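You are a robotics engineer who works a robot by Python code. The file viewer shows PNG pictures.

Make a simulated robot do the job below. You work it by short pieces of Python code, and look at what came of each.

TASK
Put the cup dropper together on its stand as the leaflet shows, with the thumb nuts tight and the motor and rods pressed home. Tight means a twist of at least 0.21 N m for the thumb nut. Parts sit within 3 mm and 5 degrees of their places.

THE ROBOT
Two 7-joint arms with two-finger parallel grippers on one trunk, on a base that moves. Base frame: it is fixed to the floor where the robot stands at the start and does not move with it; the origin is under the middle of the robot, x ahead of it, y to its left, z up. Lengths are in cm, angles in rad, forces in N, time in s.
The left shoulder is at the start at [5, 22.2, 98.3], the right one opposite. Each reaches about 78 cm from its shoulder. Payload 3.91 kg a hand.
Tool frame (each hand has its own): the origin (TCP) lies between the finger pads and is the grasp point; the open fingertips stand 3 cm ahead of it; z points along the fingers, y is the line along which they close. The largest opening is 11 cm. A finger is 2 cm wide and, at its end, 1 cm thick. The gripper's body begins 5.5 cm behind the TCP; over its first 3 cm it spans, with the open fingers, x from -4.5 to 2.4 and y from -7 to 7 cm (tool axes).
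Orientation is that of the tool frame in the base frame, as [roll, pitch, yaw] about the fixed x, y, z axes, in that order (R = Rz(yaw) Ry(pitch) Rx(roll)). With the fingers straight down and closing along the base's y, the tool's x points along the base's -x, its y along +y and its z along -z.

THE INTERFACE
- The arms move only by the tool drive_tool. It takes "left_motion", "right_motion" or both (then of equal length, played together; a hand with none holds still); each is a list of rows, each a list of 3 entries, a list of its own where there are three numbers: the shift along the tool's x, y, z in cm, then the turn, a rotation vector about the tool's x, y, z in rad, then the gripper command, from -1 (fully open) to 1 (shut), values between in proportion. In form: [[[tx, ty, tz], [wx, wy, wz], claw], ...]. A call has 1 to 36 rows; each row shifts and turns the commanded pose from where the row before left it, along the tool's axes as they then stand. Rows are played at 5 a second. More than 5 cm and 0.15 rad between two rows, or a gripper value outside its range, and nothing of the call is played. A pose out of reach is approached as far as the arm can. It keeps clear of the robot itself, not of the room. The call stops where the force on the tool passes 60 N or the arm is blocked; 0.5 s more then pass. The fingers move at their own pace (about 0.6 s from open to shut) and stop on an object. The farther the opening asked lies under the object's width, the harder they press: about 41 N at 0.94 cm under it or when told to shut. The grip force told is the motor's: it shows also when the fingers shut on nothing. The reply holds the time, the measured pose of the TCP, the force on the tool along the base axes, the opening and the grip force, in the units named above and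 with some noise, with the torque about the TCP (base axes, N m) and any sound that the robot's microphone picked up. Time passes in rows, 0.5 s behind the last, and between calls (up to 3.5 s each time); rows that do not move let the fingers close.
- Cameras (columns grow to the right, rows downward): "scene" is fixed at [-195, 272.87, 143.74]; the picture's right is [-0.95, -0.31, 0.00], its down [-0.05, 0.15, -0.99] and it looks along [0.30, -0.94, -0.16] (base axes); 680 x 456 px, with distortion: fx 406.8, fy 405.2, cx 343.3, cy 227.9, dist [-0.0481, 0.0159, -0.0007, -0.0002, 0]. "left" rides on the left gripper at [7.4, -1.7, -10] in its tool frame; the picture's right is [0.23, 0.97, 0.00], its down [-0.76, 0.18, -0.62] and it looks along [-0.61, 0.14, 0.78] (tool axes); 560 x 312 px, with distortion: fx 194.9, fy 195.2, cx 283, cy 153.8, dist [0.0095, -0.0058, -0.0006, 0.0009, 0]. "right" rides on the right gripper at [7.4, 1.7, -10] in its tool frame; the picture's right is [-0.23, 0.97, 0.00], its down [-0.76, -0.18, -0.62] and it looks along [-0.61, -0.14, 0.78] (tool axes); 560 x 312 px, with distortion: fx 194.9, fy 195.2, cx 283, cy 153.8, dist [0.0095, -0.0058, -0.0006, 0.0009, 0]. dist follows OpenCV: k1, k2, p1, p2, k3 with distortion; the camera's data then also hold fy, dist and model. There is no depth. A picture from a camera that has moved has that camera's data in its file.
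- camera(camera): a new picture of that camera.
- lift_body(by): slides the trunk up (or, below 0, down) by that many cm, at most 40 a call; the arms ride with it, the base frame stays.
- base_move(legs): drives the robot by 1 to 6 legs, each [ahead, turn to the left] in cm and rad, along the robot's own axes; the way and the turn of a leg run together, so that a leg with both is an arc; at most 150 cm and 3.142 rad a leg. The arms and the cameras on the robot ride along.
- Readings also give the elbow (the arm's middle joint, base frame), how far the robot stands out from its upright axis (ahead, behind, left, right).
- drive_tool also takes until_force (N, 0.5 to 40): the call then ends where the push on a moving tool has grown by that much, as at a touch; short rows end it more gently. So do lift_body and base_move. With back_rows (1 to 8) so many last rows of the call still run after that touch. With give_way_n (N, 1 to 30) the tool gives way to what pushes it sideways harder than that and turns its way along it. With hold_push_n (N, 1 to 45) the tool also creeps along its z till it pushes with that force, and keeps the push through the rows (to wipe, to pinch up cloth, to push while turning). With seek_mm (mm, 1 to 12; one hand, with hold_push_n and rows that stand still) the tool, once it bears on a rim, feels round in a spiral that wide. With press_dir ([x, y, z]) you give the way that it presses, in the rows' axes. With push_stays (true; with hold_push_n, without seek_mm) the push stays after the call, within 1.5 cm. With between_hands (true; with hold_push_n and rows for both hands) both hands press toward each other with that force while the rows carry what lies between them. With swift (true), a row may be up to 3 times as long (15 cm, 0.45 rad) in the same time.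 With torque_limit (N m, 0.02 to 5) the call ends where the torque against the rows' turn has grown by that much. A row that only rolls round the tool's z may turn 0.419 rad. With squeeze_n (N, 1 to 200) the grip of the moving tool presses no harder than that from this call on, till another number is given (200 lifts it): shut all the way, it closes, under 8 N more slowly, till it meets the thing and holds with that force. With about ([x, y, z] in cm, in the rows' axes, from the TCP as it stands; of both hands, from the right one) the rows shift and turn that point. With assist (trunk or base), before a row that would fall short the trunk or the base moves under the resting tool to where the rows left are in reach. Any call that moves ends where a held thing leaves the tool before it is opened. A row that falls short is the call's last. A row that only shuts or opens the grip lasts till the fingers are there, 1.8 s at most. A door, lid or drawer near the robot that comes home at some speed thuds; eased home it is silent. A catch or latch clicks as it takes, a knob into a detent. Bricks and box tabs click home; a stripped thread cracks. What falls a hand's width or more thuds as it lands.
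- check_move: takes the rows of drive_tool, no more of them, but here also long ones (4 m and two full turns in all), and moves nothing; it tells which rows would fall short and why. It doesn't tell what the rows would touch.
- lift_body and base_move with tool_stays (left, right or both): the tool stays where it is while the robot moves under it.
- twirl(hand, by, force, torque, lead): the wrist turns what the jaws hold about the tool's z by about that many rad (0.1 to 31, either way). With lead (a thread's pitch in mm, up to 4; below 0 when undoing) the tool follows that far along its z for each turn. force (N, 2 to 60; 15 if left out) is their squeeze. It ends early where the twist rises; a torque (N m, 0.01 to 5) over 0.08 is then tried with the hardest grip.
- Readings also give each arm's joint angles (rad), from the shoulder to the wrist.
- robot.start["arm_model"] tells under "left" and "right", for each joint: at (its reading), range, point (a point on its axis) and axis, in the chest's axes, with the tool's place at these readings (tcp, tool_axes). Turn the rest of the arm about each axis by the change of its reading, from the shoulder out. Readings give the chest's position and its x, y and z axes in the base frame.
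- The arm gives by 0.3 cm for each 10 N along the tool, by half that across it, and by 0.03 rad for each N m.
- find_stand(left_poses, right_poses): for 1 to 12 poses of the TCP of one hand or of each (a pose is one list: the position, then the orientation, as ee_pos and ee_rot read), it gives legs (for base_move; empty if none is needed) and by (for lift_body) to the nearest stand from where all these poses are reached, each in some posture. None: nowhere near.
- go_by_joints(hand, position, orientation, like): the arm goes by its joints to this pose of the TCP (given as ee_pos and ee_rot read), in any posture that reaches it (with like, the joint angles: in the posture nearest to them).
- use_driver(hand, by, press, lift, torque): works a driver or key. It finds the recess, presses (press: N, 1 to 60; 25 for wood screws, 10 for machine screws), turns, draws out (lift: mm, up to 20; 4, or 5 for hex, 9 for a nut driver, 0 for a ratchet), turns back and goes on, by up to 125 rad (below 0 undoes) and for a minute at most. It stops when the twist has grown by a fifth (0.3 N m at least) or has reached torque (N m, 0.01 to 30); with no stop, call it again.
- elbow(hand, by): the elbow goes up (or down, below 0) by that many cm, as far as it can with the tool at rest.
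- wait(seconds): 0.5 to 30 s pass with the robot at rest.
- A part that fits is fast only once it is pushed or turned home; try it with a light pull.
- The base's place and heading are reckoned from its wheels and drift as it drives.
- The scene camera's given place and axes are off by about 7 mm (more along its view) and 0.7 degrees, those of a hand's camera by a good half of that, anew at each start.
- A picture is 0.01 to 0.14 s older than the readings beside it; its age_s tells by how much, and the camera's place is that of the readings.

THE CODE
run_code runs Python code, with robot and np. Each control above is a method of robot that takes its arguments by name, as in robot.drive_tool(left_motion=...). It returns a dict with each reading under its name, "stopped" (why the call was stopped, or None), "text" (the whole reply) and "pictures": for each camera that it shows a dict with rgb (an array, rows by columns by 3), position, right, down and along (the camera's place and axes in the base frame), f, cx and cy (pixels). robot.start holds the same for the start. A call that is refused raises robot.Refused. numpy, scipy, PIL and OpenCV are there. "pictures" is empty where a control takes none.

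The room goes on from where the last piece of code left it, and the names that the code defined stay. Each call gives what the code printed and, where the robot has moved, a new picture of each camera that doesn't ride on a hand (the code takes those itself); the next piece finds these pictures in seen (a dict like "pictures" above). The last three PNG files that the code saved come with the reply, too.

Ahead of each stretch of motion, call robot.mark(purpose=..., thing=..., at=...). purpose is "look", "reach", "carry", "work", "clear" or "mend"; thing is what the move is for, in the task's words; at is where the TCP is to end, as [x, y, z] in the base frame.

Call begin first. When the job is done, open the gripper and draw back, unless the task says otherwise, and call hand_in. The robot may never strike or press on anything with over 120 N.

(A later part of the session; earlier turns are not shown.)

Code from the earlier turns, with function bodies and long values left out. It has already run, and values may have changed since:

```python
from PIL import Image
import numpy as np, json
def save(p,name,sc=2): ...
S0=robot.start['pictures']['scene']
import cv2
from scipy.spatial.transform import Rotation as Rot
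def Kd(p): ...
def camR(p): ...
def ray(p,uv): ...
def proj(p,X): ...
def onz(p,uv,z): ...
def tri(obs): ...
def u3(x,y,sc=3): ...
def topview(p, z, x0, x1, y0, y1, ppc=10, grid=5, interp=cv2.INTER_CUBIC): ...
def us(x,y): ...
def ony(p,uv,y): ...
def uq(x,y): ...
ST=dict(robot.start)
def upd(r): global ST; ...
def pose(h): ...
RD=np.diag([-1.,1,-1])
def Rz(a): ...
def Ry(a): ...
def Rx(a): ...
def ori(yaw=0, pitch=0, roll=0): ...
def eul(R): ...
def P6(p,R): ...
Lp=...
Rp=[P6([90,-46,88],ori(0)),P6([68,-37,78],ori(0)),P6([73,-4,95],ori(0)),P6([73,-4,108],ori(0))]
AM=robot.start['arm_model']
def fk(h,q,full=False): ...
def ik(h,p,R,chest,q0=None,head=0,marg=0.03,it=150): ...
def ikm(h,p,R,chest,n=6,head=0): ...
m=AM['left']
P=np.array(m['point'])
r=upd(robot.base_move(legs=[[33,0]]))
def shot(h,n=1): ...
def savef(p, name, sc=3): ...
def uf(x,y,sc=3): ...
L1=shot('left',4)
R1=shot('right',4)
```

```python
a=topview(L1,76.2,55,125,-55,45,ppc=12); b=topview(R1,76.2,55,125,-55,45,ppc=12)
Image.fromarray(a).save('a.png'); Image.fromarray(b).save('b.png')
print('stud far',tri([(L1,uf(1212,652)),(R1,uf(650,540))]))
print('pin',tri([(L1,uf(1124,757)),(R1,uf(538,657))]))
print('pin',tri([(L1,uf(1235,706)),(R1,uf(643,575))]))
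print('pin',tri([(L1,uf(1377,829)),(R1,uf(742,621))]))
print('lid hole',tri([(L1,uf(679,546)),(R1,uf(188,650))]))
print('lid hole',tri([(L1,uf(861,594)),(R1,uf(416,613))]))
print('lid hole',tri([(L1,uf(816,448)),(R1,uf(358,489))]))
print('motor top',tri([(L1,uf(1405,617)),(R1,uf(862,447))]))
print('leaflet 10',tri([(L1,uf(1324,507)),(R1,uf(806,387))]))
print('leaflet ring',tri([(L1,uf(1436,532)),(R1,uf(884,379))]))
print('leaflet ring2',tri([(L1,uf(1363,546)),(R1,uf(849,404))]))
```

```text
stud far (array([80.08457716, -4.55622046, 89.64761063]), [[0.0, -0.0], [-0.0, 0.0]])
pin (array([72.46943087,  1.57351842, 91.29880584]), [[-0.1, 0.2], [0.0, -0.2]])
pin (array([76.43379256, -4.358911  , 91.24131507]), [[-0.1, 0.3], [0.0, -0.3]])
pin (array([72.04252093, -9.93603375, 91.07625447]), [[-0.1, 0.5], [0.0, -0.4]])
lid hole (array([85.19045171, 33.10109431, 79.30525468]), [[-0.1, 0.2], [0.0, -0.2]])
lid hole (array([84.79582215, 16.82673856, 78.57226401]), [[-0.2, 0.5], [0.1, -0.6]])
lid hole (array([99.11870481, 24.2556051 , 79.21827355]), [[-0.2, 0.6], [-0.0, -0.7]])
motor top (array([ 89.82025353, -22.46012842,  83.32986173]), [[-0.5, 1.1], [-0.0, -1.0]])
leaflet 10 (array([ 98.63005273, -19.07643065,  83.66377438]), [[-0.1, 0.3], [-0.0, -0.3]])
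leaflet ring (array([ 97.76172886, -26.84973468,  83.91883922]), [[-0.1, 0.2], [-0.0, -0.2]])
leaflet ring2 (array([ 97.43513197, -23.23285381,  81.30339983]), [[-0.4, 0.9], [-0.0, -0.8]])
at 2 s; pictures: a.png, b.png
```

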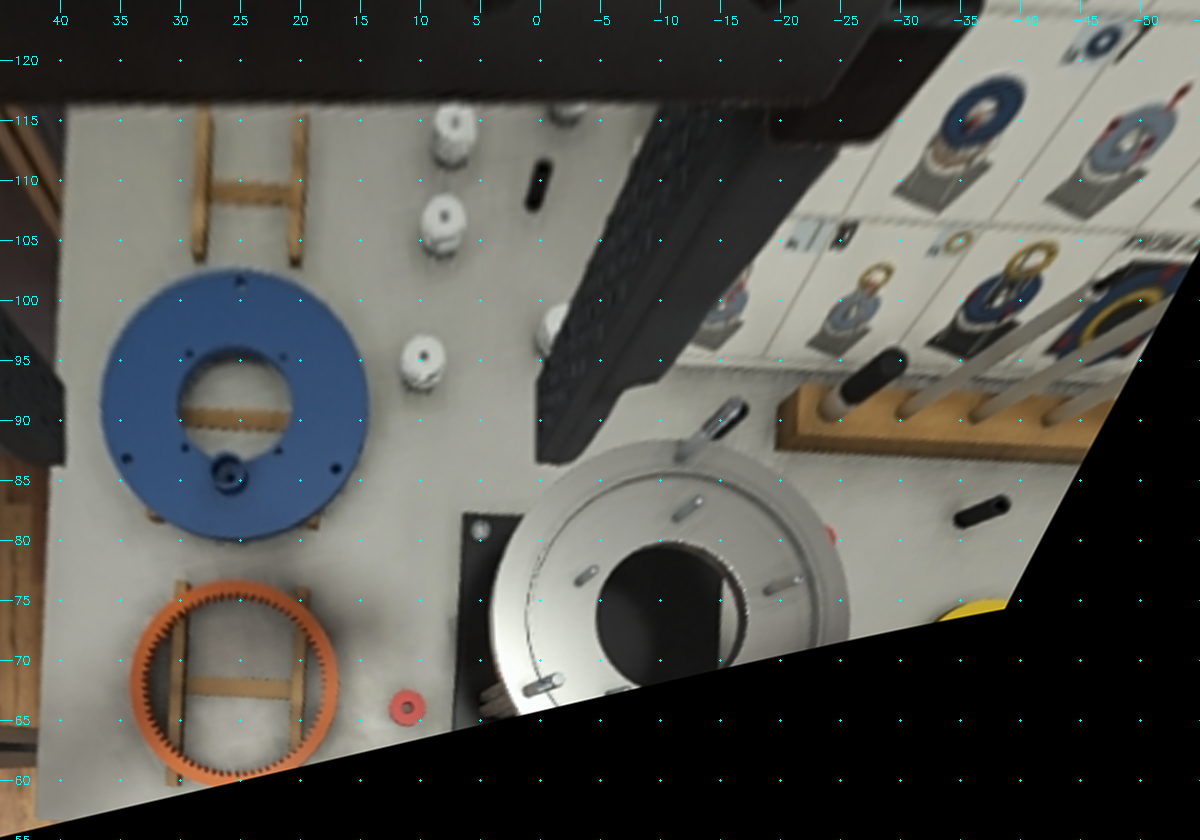

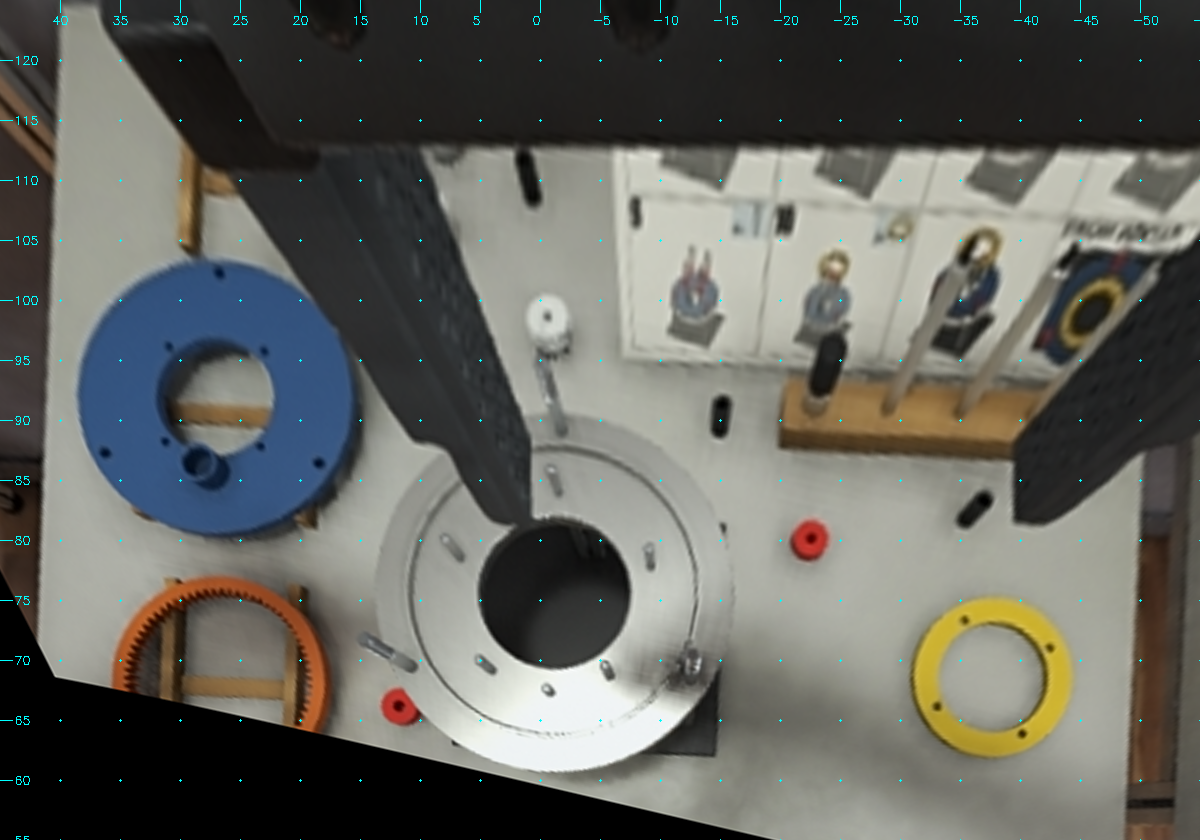

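```python
CAM={'left':dict(t=np.array([7.4,-1.7,-10]),R=None),'right':dict(t=np.array([7.4,1.7,-10]),R=None)}
for h,p in(('left',L1),('right',R1)):
    pp,RR=pose(h); CAM[h]['R']=RR.T@camR(p); print(h,RR.T@(np.array(p['position'])-pp),np.round(CAM[h]['R'],4))
def vcam(h,p,R):
    c=dict(L1); M=R@CAM[h]['R']; c.update(position=np.array(p)+R@CAM[h]['t'],right=M[:,0],down=M[:,1],along=M[:,2]); return c
polyR=[(140,0),(305,228),(345,300),(318,370),(330,395),(390,430),(510,575),(545,580),(585,628),(625,622),(622,550),(540,395),(1095,312),(1025,475),(1055,530),(1085,525),(1122,465),(1150,452),(1245,310),(1280,300),(1375,135),(1455,0)]
MK=np.zeros((312,560),np.uint8); cv2.fillPoly(MK,[np.array([uf(*q) for q in polyR]).round().astype(np.int32)],1)
MK=np.pad(MK,1,constant_values=1)
from scipy.ndimage import distance_transform_edt as edt, map_coordinates
DT=(edt(MK==0)-edt(MK==1))[1:-1,1:-1]
LO=np.array([95.0,-7.2,76.3]); LU=np.array([-0.04,-0.999,0]); LV=np.array([0.467,-0.019,0.884]); LN=np.cross(LU,LV)
def leafview(p,ppc=40,u0=-1,u1=44,v0=-1,v1=31):
    W=int((u1-u0)*ppc);H=int((v1-v0)*ppc)
    U,V=np.meshgrid(u0+(np.arange(W)+.5)/ppc,v1-(np.arange(H)+.5)/ppc)
    uv=proj(p,(LO+U[...,None]*LU+V[...,None]*LV).reshape(-1,3)).reshape(H,W,2).astype(np.float32)
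    return cv2.remap(p['rgb'],uv[...,0],uv[...,1],cv2.INTER_LANCZOS4)
Image.fromarray(leafview(L1,30)).save('a.png')
def score(x,u0,u1,v0,v1):
    R=ori(*x[3:]); c=vcam('right',x[:3],R)
    U,V=np.meshgrid(np.linspace(u0,u1,12),np.linspace(v0,v1,8)); P=(LO+U[...,None]*LU+V[...,None]*LV).reshape(-1,3)
    uv=proj(c,P); 
    if uv.min()<-5000: return 1e4
    a=proj(c,P+.1*LU)-uv; b=proj(c,P+.1*LV)-uv
    s=np.linalg.svd(np.stack([a,b],-1)*10,compute_uv=False)[:,1]
    cl=np.clip(uv,[0,0],[559,311]); d=map_coordinates(DT,[cl[:,1],cl[:,0]],order=1)-np.linalg.norm(uv-cl,axis=1)
    tip=x[:3]+3*R[:,2]
    return -s.mean()-s.min()+0.3*np.clip(4-d,0,None).sum()+np.clip(97-tip[2],0,None)+np.clip(8-(tip-LO)@LN,0,None)+0.02*abs(x[3])+0.03*abs(x[5])
from scipy.optimize import minimize
print(LN)
for reg in((1,41,0.5,27),(1,41,9,27),(1,41,18,27),(21,41,9,27)):
    best=None
    for x0 in([82,-28,106,0,30,0],[85,-28,106,0,55,0],[80,-28,110,30,40,0],[80,-28,110,-30,40,0]):
        o=minimize(score,x0,args=reg,method='Nelder-Mead',options=dict(maxfev=1200,initial_simplex=np.r_[[x0],x0+np.diag([4,4,4,15,15,15])]))
        if best is None or o.fun<best.fun: best=o
    print(reg,np.round(best.x,1),best.fun)
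```

```text
left [ 7.25805251 -1.72081969 -9.9627533 ] [[ 0.2238 -0.7614 -0.6085]
 [ 0.9746  0.1765  0.1375]
 [ 0.0027 -0.6238  0.7815]]
right [  7.32713985   1.81770761 -10.06711779] [[-2.281e-01 -7.614e-01 -6.068e-01]
 [ 9.736e-01 -1.782e-01 -1.424e-01]
 [ 3.000e-04 -6.233e-01  7.820e-01]]
[-0.883116  0.03536   0.467293]
(1, 41, 0.5, 27) [ 80.3 -22.8 116.5  12.8  28.4  -5.5] -8.58485407487154
(1, 41, 9, 27) [ 96.7 -15.2 108.   11.8  22.7  -0.5] -14.532326384286225
(1, 41, 18, 27) [ 99.3 -38.2 109.3   8.6  27.6  -3.5] -16.862034477479227
(21, 41, 9, 27) [ 92.2 -38.9 109.5  -2.1  25.5  10.3] -12.945269397546607
at 2 s; pictures: a.png
```

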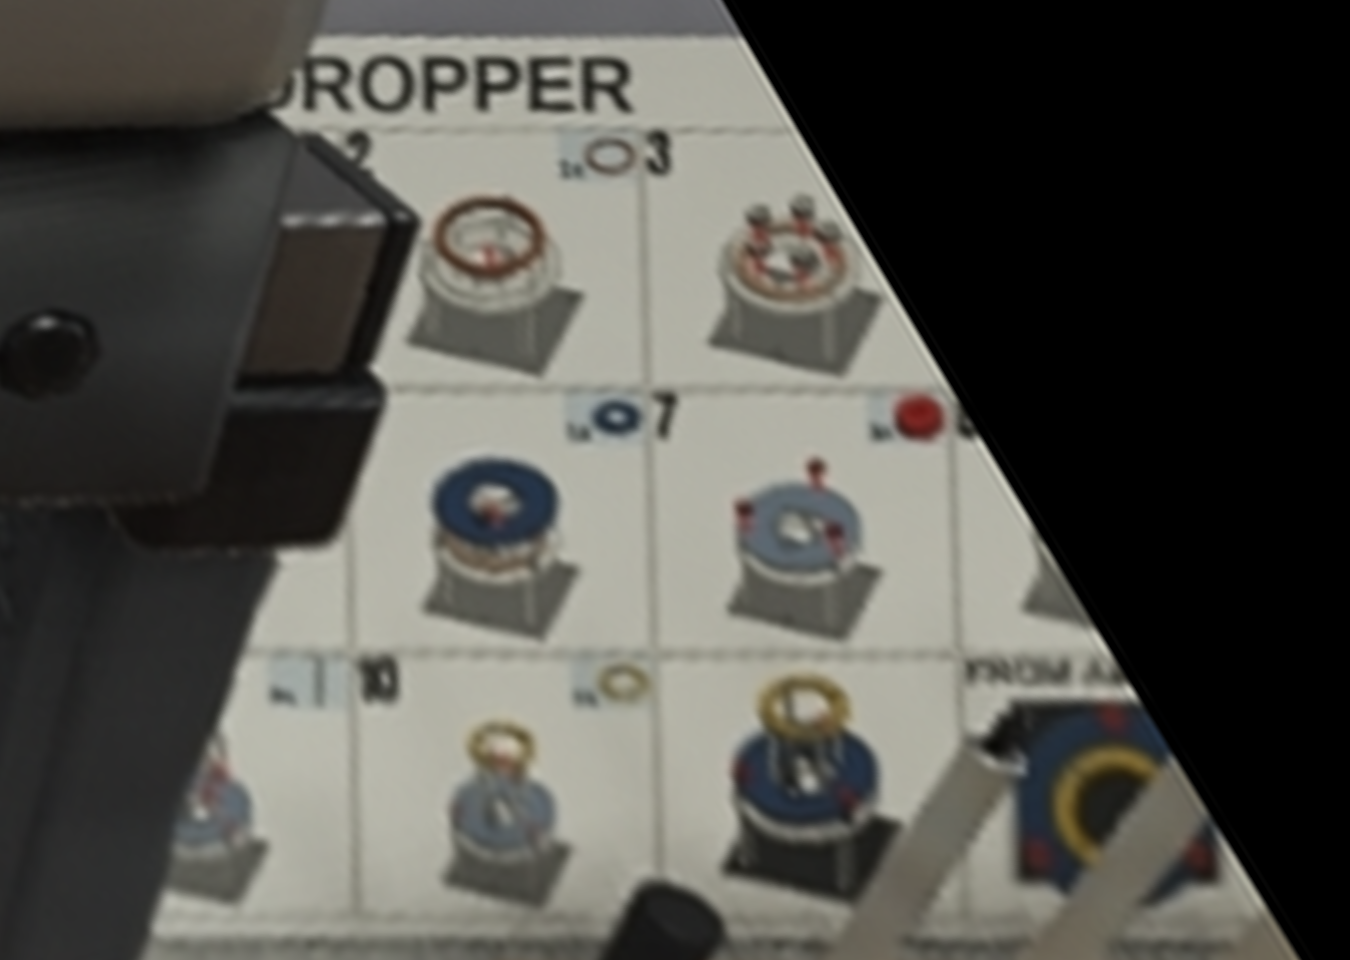

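```python
def score2(x,*reg):
    R=ori(*x[3:]); w=x[:3]-19*R[:,2]
    return score(x,*reg)+np.clip(np.linalg.norm(w-np.array([37.4,-22.4,98.2]))-56.5,0,None)*2
rs=np.random.RandomState(1)
for reg in((1,41,10,27),(1,41,18,27),(21,41,10,27),(31,41,18,27)):
    res=[]
    for i in range(8):
        x0=np.array([90,-28,106,0,30,0])+rs.randn(6)*[4,10,3,20,12,15]
        o=minimize(score2,x0,args=reg,method='Nelder-Mead',options=dict(maxfev=900,initial_simplex=np.r_[[x0],x0+np.diag([4,4,4,15,15,15])]))
        res.append((o.fun,np.round(o.x,1).tolist()))
    print(reg); [print('  ',q) for q in sorted(res)[:3]]
```

```text
(1, 41, 10, 27)
   (np.float64(-14.251200264865847), [95.4, -17.2, 108.1, 13.1, 26.1, -6.0])
   (np.float64(-13.396753008469828), [94.0, -11.5, 110.2, 9.7, 28.3, -1.3])
   (np.float64(-9.669320899863576), [84.3, -32.2, 118.4, 6.2, 30.9, -0.0])
(1, 41, 18, 27)
   (np.float64(-16.879754177532924), [99.0, -22.1, 107.8, 7.9, 36.4, 0.0])
   (np.float64(-16.85054570297013), [99.0, -23.1, 107.8, 7.6, 35.7, -0.0])
   (np.float64(-16.714905257778963), [98.6, -24.3, 107.4, 7.3, 36.9, -0.0])
(21, 41, 10, 27)
   (np.float64(-14.15479085833396), [94.3, -26.2, 109.9, 12.8, 27.3, -0.3])
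   (np.float64(-14.088940885084735), [94.7, -35.1, 106.1, 23.7, 18.0, -18.7])
   (np.float64(-14.068993942394638), [94.5, -29.5, 109.0, 12.6, 26.6, -4.7])
(31, 41, 18, 27)
   (np.float64(-21.866892522730797), [97.2, -36.6, 105.0, 25.4, 54.5, 12.0])
   (np.float64(-21.85637372245498), [97.1, -34.3, 104.6, 31.3, 46.0, 5.1])
   (np.float64(-21.833713654112927), [97.5, -37.1, 105.6, 17.1, 56.2, 18.7])
at 2 s; pictures: none, as the robot has not moved
```

```python
from scipy.interpolate import PchipInterpolator
GR={'left':-1.0,'right':-1.0}
def g_of(w): return float(np.clip(1-2*w/11.0,-1,1))
def to_rows(p0,R0,seq):
    rows=[];p,R=p0,R0
    for (q,Q,g) in seq:
        rows.append([(R.T@(q-p)).tolist(),Rot.from_matrix(R.T@Q).as_rotvec().tolist(),float(g)]); p,R=q,Q
    return rows
def plan(h,wps,v=4.5,w=0.14,blend=3.0,n=None,start=None,acc=1.5,endv=None):
    """wps: list of (pos,R or None,grip or None). Corners are rounded; speed ramps up and down."""
    p0,R0=start if start is not None else pose(h)
    Ps=[np.array(p0,float)];Rs=[R0];Gs=[GR[h]]
    for wp in wps:
        Ps.append(np.array(wp[0],float)); Rs.append(wp[1] if len(wp)>1 and wp[1] is not None else Rs[-1]); Gs.append(wp[2] if len(wp)>2 and wp[2] is not None else Gs[-1])
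    # dense polyline in "row units"
    dp=[];dq=[];dg=[];du=0.02
    for i in range(len(Ps)-1):
        rv=Rot.from_matrix(Rs[i].T@Rs[i+1]).as_rotvec()
        T=max(np.linalg.norm(Ps[i+1]-Ps[i])/v,np.linalg.norm(rv)/w,0.1); m=int(np.ceil(T/du))
        t=np.arange(m)/m
        dp.append(Ps[i]+t[:,None]*(Ps[i+1]-Ps[i])); dq.append((Rot.from_matrix(Rs[i])*Rot.from_rotvec(t[:,None]*rv)).as_quat()); dg.append(Gs[i]+t*(Gs[i+1]-Gs[i]))
    dp=np.vstack(dp+[Ps[-1][None]]); dq=np.vstack(dq+[Rot.from_matrix(Rs[-1]).as_quat()[None]]); dg=np.r_[np.concatenate(dg),Gs[-1]]
    for i in range(1,len(dq)):
        if dq[i]@dq[i-1]<0: dq[i]*=-1
    N=len(dp); k=int(blend/v/du)
    def sm(a):
        c=np.vstack([np.zeros((1,a.shape[1])),np.cumsum(a,0)]); i=np.arange(N); kk=np.minimum(k,np.minimum(i,N-1-i))
        return (c[i+kk+1]-c[i-kk])/(2*kk+1)[:,None]
    dp=sm(dp); dq=sm(dq)
    T=(N-1)*du
    nn=n or max(1,int(np.ceil(T+acc)) if T>acc else int(np.ceil(2*np.sqrt(T*acc))))
    ta=min(acc,nn/2); tt=np.linspace(0,nn,nn*50+1); vel=np.minimum(1,np.minimum(tt,nn-tt)/ta); s=np.cumsum(vel); s/=s[-1]
    idx=(s[50::50]*(N-1)).round().astype(int); idx[-1]=N-1
    seq=[(dp[i],Rot.from_quat(dq[i]).as_matrix(),dg[i]) for i in idx]
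    return to_rows(np.array(p0,float),R0,seq),seq
def brief(r,h):
    p,R=pose(h); e=Rot.from_matrix(R@RD.T).as_euler('ZYX',degrees=True)
    print(h,'t',r.get('time'),'pos',p,'ypr',np.round([e[0],-e[1],e[2]],1),'F',r.get(h+'_wrist_force'),'T',r.get(h+'_ft_torque'),'w',r.get(h+'_gripper_width'),'gf',r.get(h+'_grasp_force'),'stopped:',r.get('stopped'))
    print('   q',r.get(h+'_joint angles'),'chest',r.get('chest position'))
    known=('time','left_','right_','trunk travel','robot x','stands out','chest ')
    for ln in r['text'].split('\n'):
        if not ln.startswith(known): print('   >>',ln)
def go(h,wps,v=4.5,w=0.14,blend=3.0,hold=0,check=True,start=None,acc=1.5,**kw):
    rows,seq=plan(h,wps,v,w,blend,start=start,acc=acc)
    rows+= [[[0,0,0],[0,0,0],rows[-1][2]]]*hold
    if check:
        c=robot.check_move(**{h+'_motion':rows[:36]})
        global CK; CK=c
        if 'short' in c['text'] and check!='force' and not okcheck(c): print('CHECK:',c['text']); raise RuntimeError('unreachable')
    for i in range(0,len(rows),36):
        r=upd(robot.drive_tool(**{h+'_motion':rows[i:i+36]},**kw))
        if r['stopped']: break
    GR[h]=rows[-1][2]; brief(r,h); return r
rows,seq=plan('right',[([94,-19,108.5],ori(12,28,-3))])
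c=robot.check_move(right_motion=rows); print(c)
```

```text
{'stopped': None, 'text': 'every row is in reach', 'every row is in reach': '', 'pictures': {}}
at 2 s; pictures: scene
```

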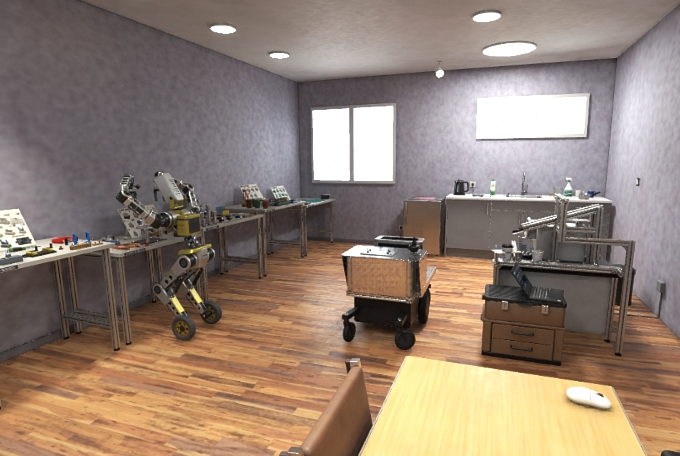

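```python
def okcheck(c): return 'every row is in reach' in c['text']
def go(h,wps,v=4.5,w=0.14,blend=3.0,hold=0,check=True,start=None,acc=1.5,**kw):
    rows,seq=plan(h,wps,v,w,blend,start=start,acc=acc)
    rows+= [[[0,0,0],[0,0,0],rows[-1][2]]]*hold
    if check:
        c=robot.check_move(**{h+'_motion':rows[:36]})
        if not okcheck(c): print('CHECK:',c['text']); raise RuntimeError('unreachable')
    for i in range(0,len(rows),36):
        r=upd(robot.drive_tool(**{h+'_motion':rows[i:i+36]},**kw))
        if r['stopped']: break
    GR[h]=rows[-1][2]; brief(r,h); return r
robot.mark(purpose='look',thing='leaflet',at=[94,-19,108.5])
r=go('right',[([94,-19,108.5],ori(12,28,-3))])
R2=shot('right',8); savef(R2,'r.png'); Image.fromarray(leafview(R2,38)).save('a.png')
ps=[robot.camera(camera='right')['pictures']['right'] for i in range(5)]
for p in ps: print(p['position'],p['along'],p['age_s'])
```

```text
right t 4.8 pos [ 94.13 -19.01 108.47] ypr [11.8 27.8 -3. ] F [1.3, 0.6, 0.4] T [-0.02, 0.01, 0.0] w 10.97 gf 0.0 stopped: None
   q [2.168, 0.368, -1.785, 0.853, -1.339, 1.489, -2.855] chest [32.42, -0.25, 98.27]
   >> right joints allow a turn about the tool's z of: [5.934, -0.175]
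[ 82.93 -19.18 113.8 ] [ 0.9158  0.0044 -0.4016] 0.044
[ 82.93 -19.18 113.8 ] [ 0.9158  0.0044 -0.4016] 0.044
[ 82.93 -19.18 113.8 ] [ 0.9158  0.0044 -0.4016] 0.044
[ 82.93 -19.18 113.8 ] [ 0.9158  0.0044 -0.4016] 0.044
[ 82.93 -19.18 113.8 ] [ 0.9158  0.0044 -0.4016] 0.044
at 5 s; pictures: scene, r.png, a.png
```

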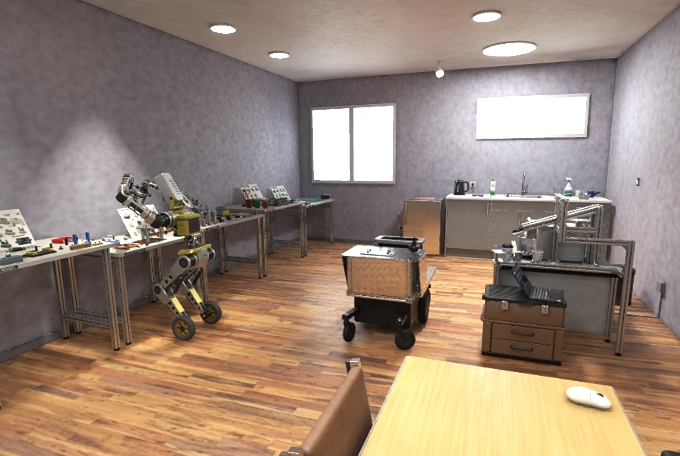

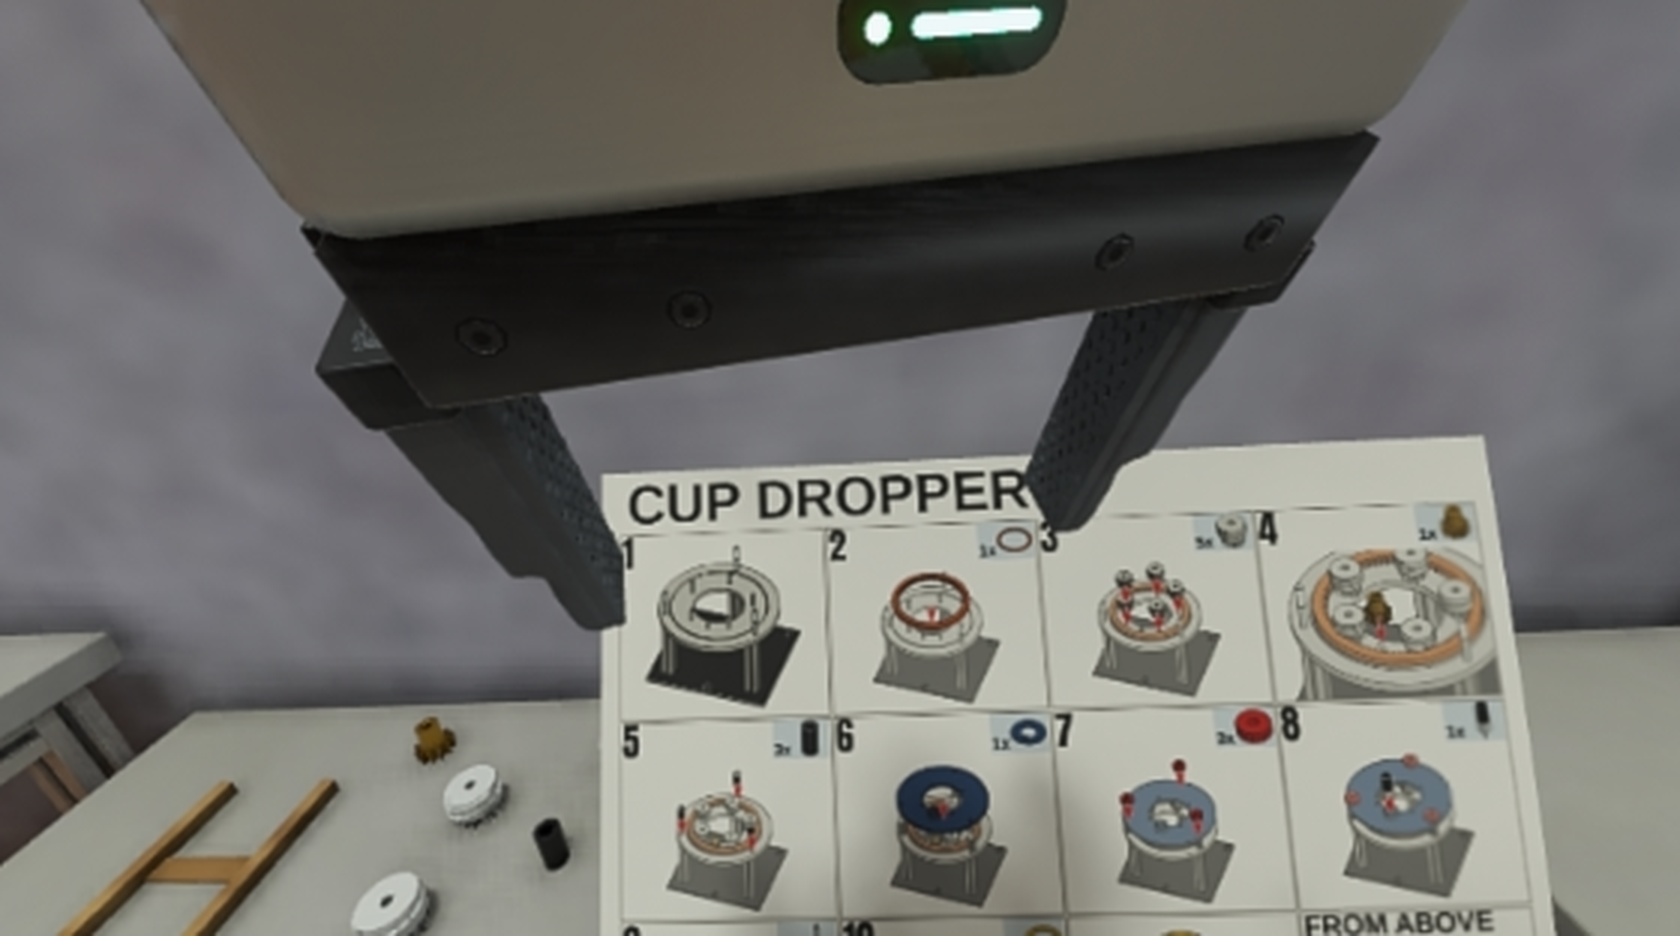

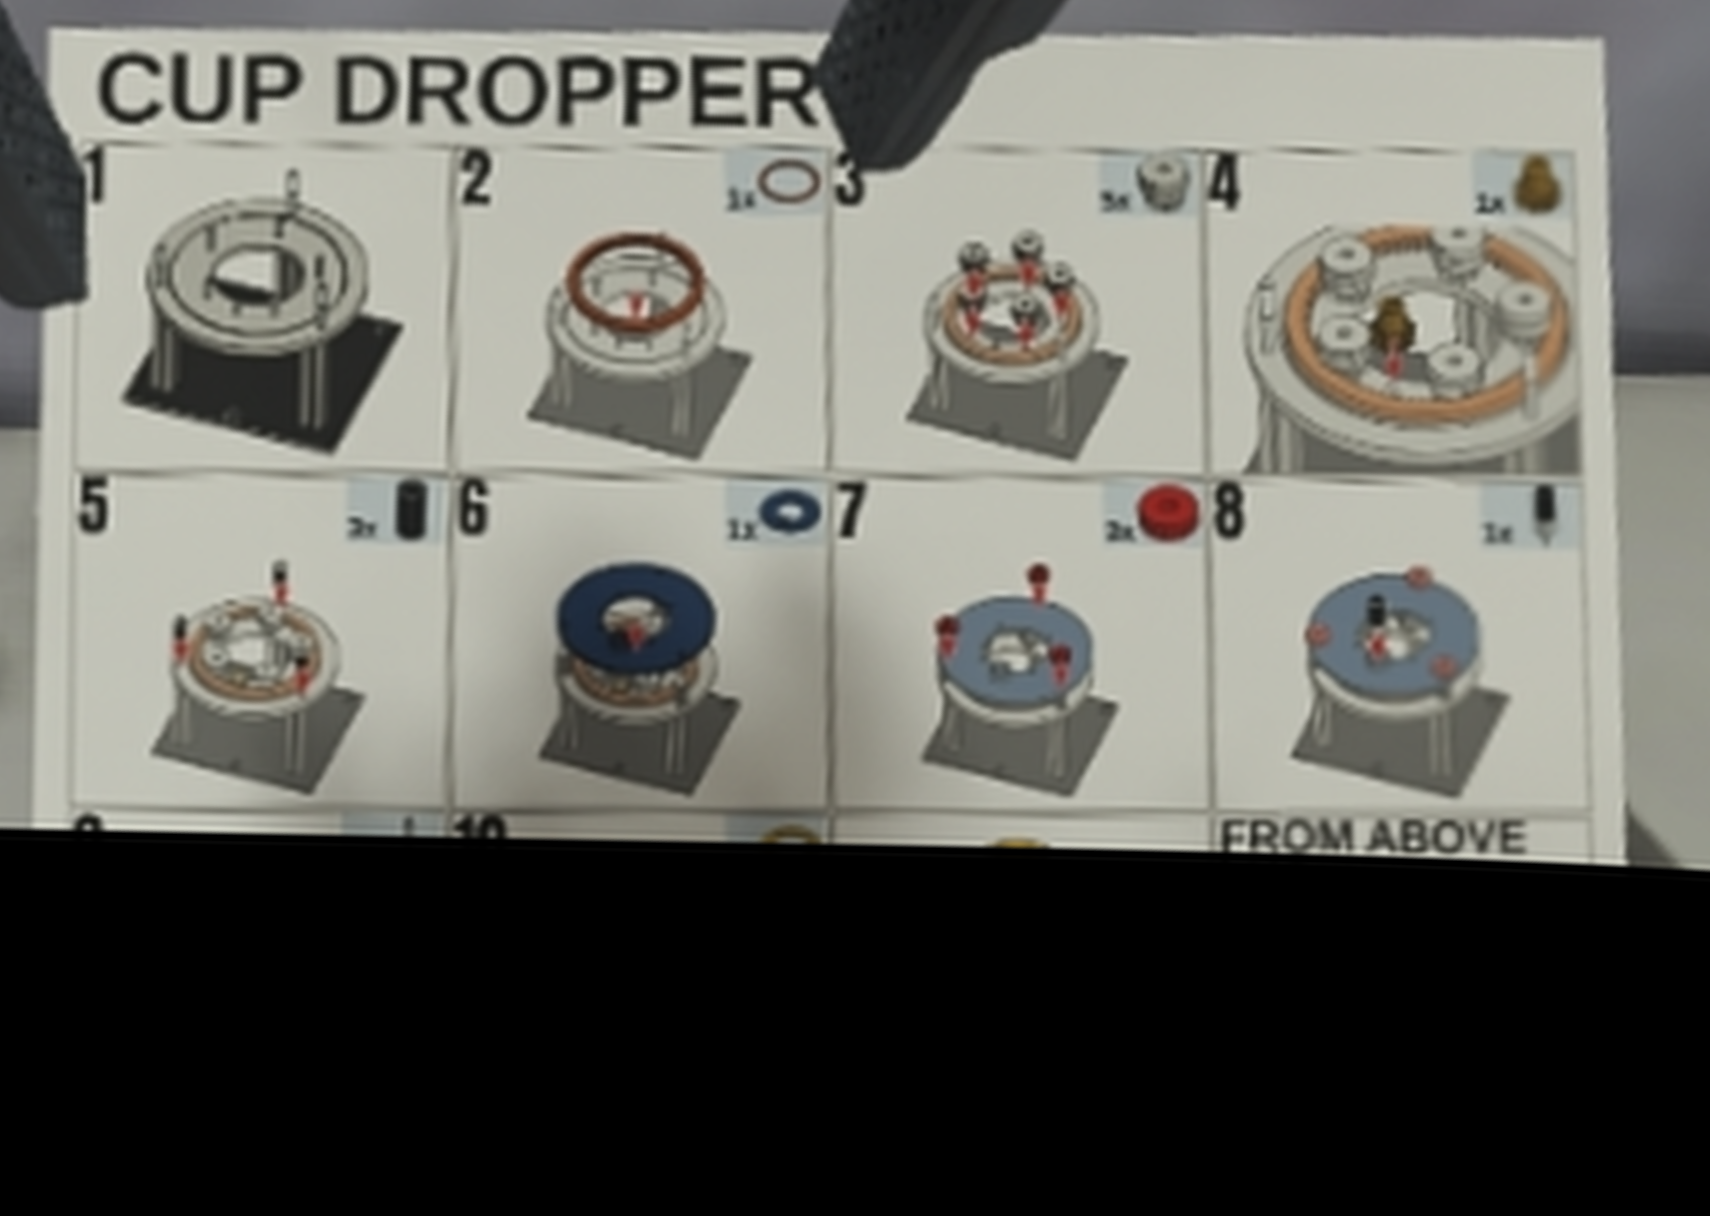

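```python
def shot(h): return robot.camera(camera=h)['pictures'][h]
def crop(p,c,hw,hh=None,sc=10,flip=True,name=None,marks=None,gamma=1.0):
    hh=hh or hw
    W=int(2*hw*sc);H=int(2*hh*sc); s=-1 if flip else 1
    u=c[0]+s*((np.arange(W)+.5)/sc-hw); v=c[1]+s*((np.arange(H)+.5)/sc-hh)
    U,V=np.meshgrid(u,v); im=cv2.remap(p['rgb'],U.astype(np.float32),V.astype(np.float32),cv2.INTER_CUBIC)
    if gamma!=1: im=(255*(im/255.)**gamma).astype(np.uint8)
    if marks is not None:
        for m in marks:
            col=(0,255,0)
            if isinstance(m,tuple): m,col=m
            for q in np.atleast_2d(m):
                x=(s*(q[0]-c[0])+hw)*sc-.5; y=(s*(q[1]-c[1])+hh)*sc-.5
                if abs(x)<1e4 and abs(y)<1e4: cv2.circle(im,(int(round(x)),int(round(y))),1,col,-1)
    if name: Image.fromarray(im).save(name)
    global back
    back=lambda x,y,c=c,s=s,sc=sc,hw=hw,hh=hh:(c[0]+s*((x+.5)/sc-hw),c[1]+s*((y+.5)/sc-hh))
    return im
print('spacer top',tri([(R2,uf(548,826)),(L1,uf(1059,424)),(R1,uf(616,388))]))
print('cam top',tri([(R2,uf(386,901)),(L1,uf(993,388))]))
print('cam far top',onz(R2,uf(470,785),78.4)); print('pinion top',onz(R2,uf(428,722),79), 'bottom',onz(R2,uf(436,754),76.2))
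print('table back',onz(R2,uf(192,713),76.2),onz(R2,uf(590,700),76.2))
crop(R2,uf(450,820),60,45,sc=12,name='a.png')
crop(R2,uf(1380,600),50,40,sc=14,name='b.png')
crop(L1,uf(1000,460),50,40,sc=14,name='c.png')
```

```text
spacer top (array([108.7989699 ,   0.58353071,  78.59895013]), [[-0.1, -1.8], [0.2, 0.9], [-0.1, 0.1]])
cam top (array([105.10629046,   7.59298159,  82.28119651]), [[2.1, 14.0], [-1.2, -7.3]])
cam far top [112.87458366   7.89894659  78.4       ]
pinion top [118.4823448   14.08647823  79.        ] bottom [117.86472024  14.00958486  76.2       ]
table back [124.29551286  40.04181453  76.2       ] [122.62209383   3.30998646  76.2       ]
at 5 s; pictures: a.png, b.png, c.png
```

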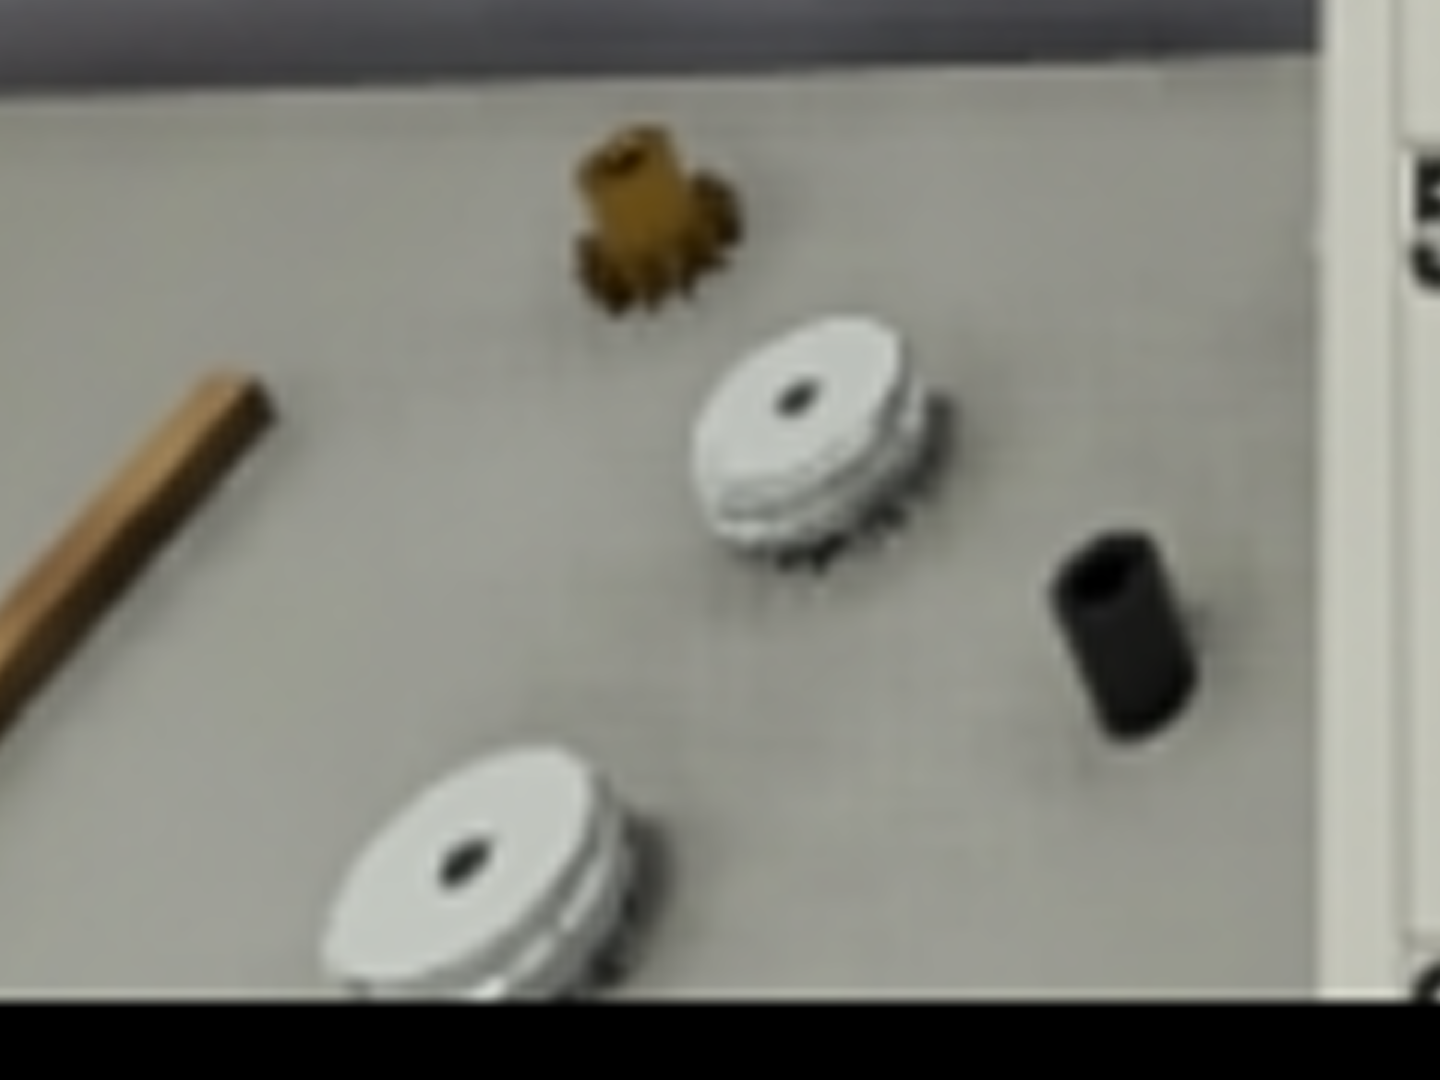

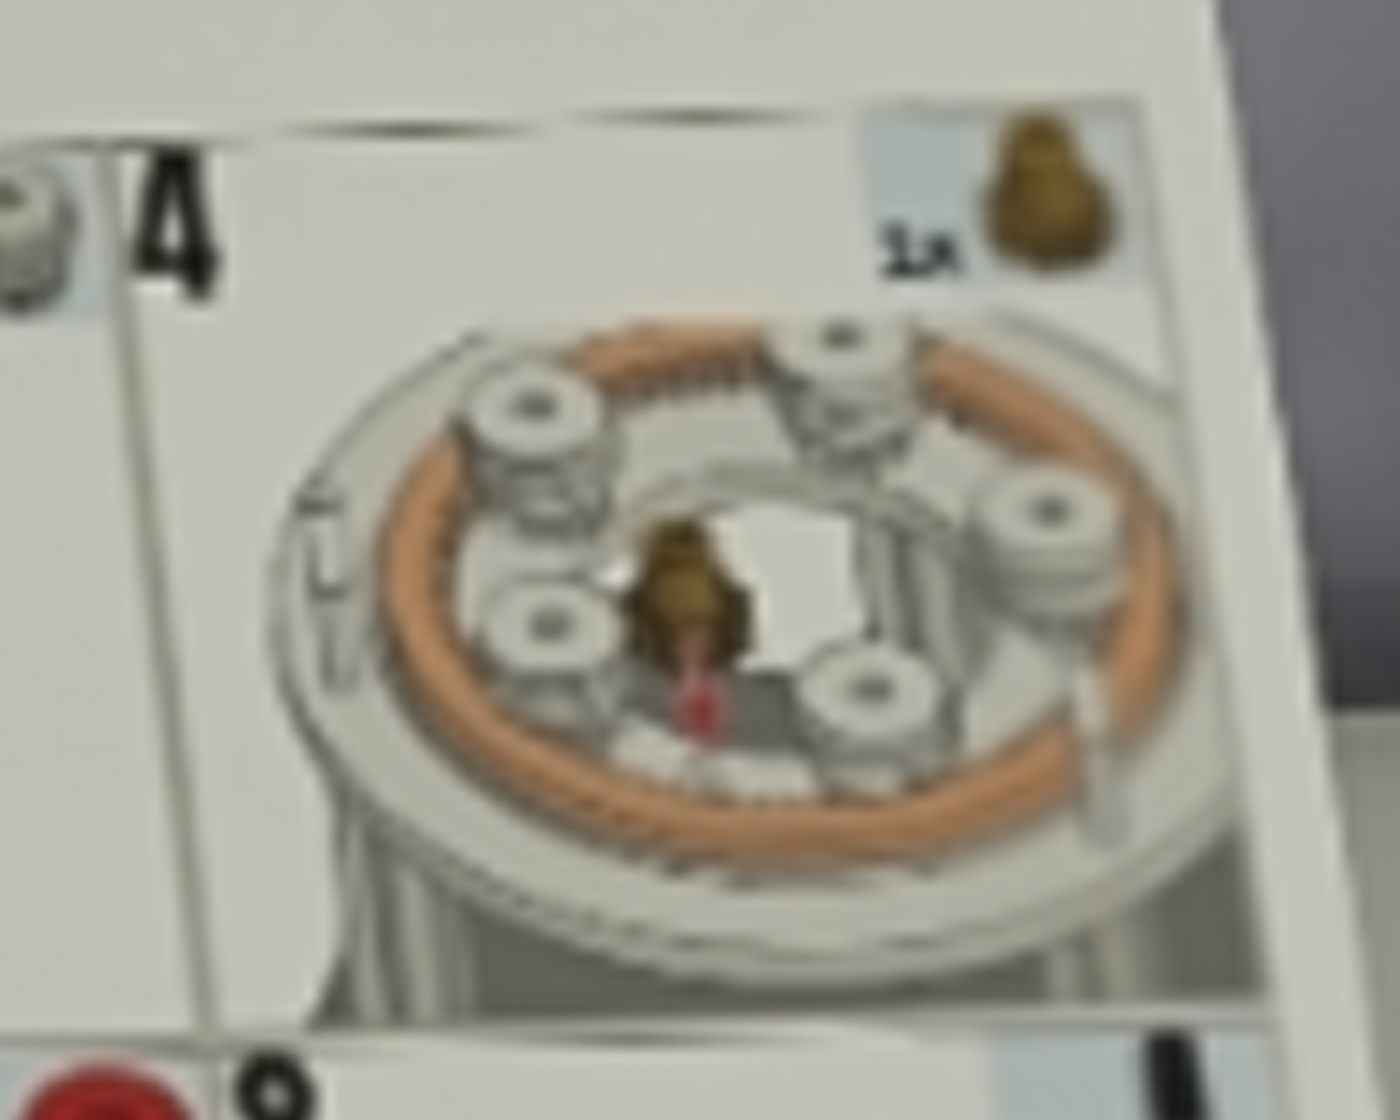

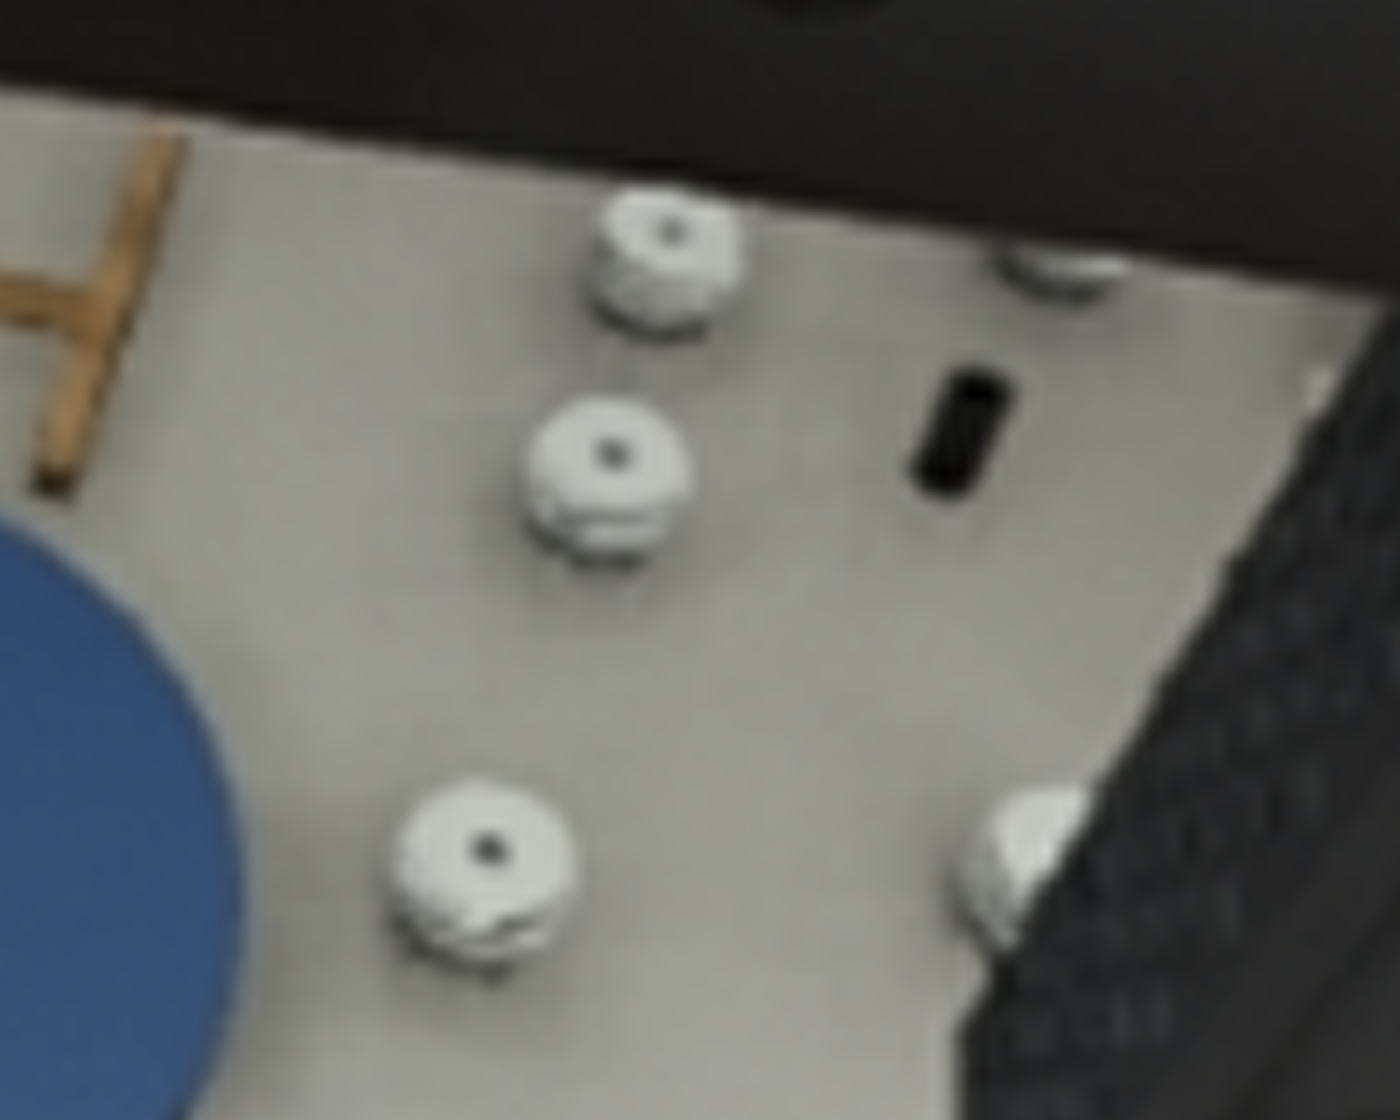

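```python
def fs(L=None,R=None):
    kw={}
    if L: kw['left_poses']=L
    if R: kw['right_poses']=R
    r=robot.find_stand(**kw); 
    if r.get('legs') is None: return None
    x,y,hd=ST['robot x, y, heading']
    for a,t in r['legs']:
        if abs(t)<1e-6: x+=a*np.cos(hd); y+=a*np.sin(hd)
        else: x+=a/t*(np.sin(hd+t)-np.sin(hd)); y+=-a/t*(np.cos(hd+t)-np.cos(hd))
        hd+=t
    return r['legs'],r['by'],np.round([x,y,np.degrees(hd)],1)
for tilt in(0,10,20,30,40):
    Lp=[P6([118-3*np.sin(np.radians(tilt)),14,80.3],ori(0,tilt)),P6([116-3*np.sin(np.radians(tilt)),-2,80.3],ori(-15,tilt))]
    print(tilt,fs(Lp),'| pinion only',fs(Lp[:1]))
Image.fromarray(seen['scene']['rgb']).crop((100,160,260,350)).resize((960,1140),Image.LANCZOS).save('s.png')
```

```text
0 None | pinion only None
10 None | pinion only None
20 None | pinion only None
30 ([[0.0, -1.047]], 0.0, array([ 32.3,  -0.1, -60. ])) | pinion only ([[0.0, -1.047]], 0.0, array([ 32.3,  -0.1, -60. ]))
40 ([[0.0, -1.047]], 0.0, array([ 32.3,  -0.1, -60. ])) | pinion only ([[0.0, -1.047]], 0.0, array([ 32.3,  -0.1, -60. ]))
at 5 s; pictures: scene, s.png
```

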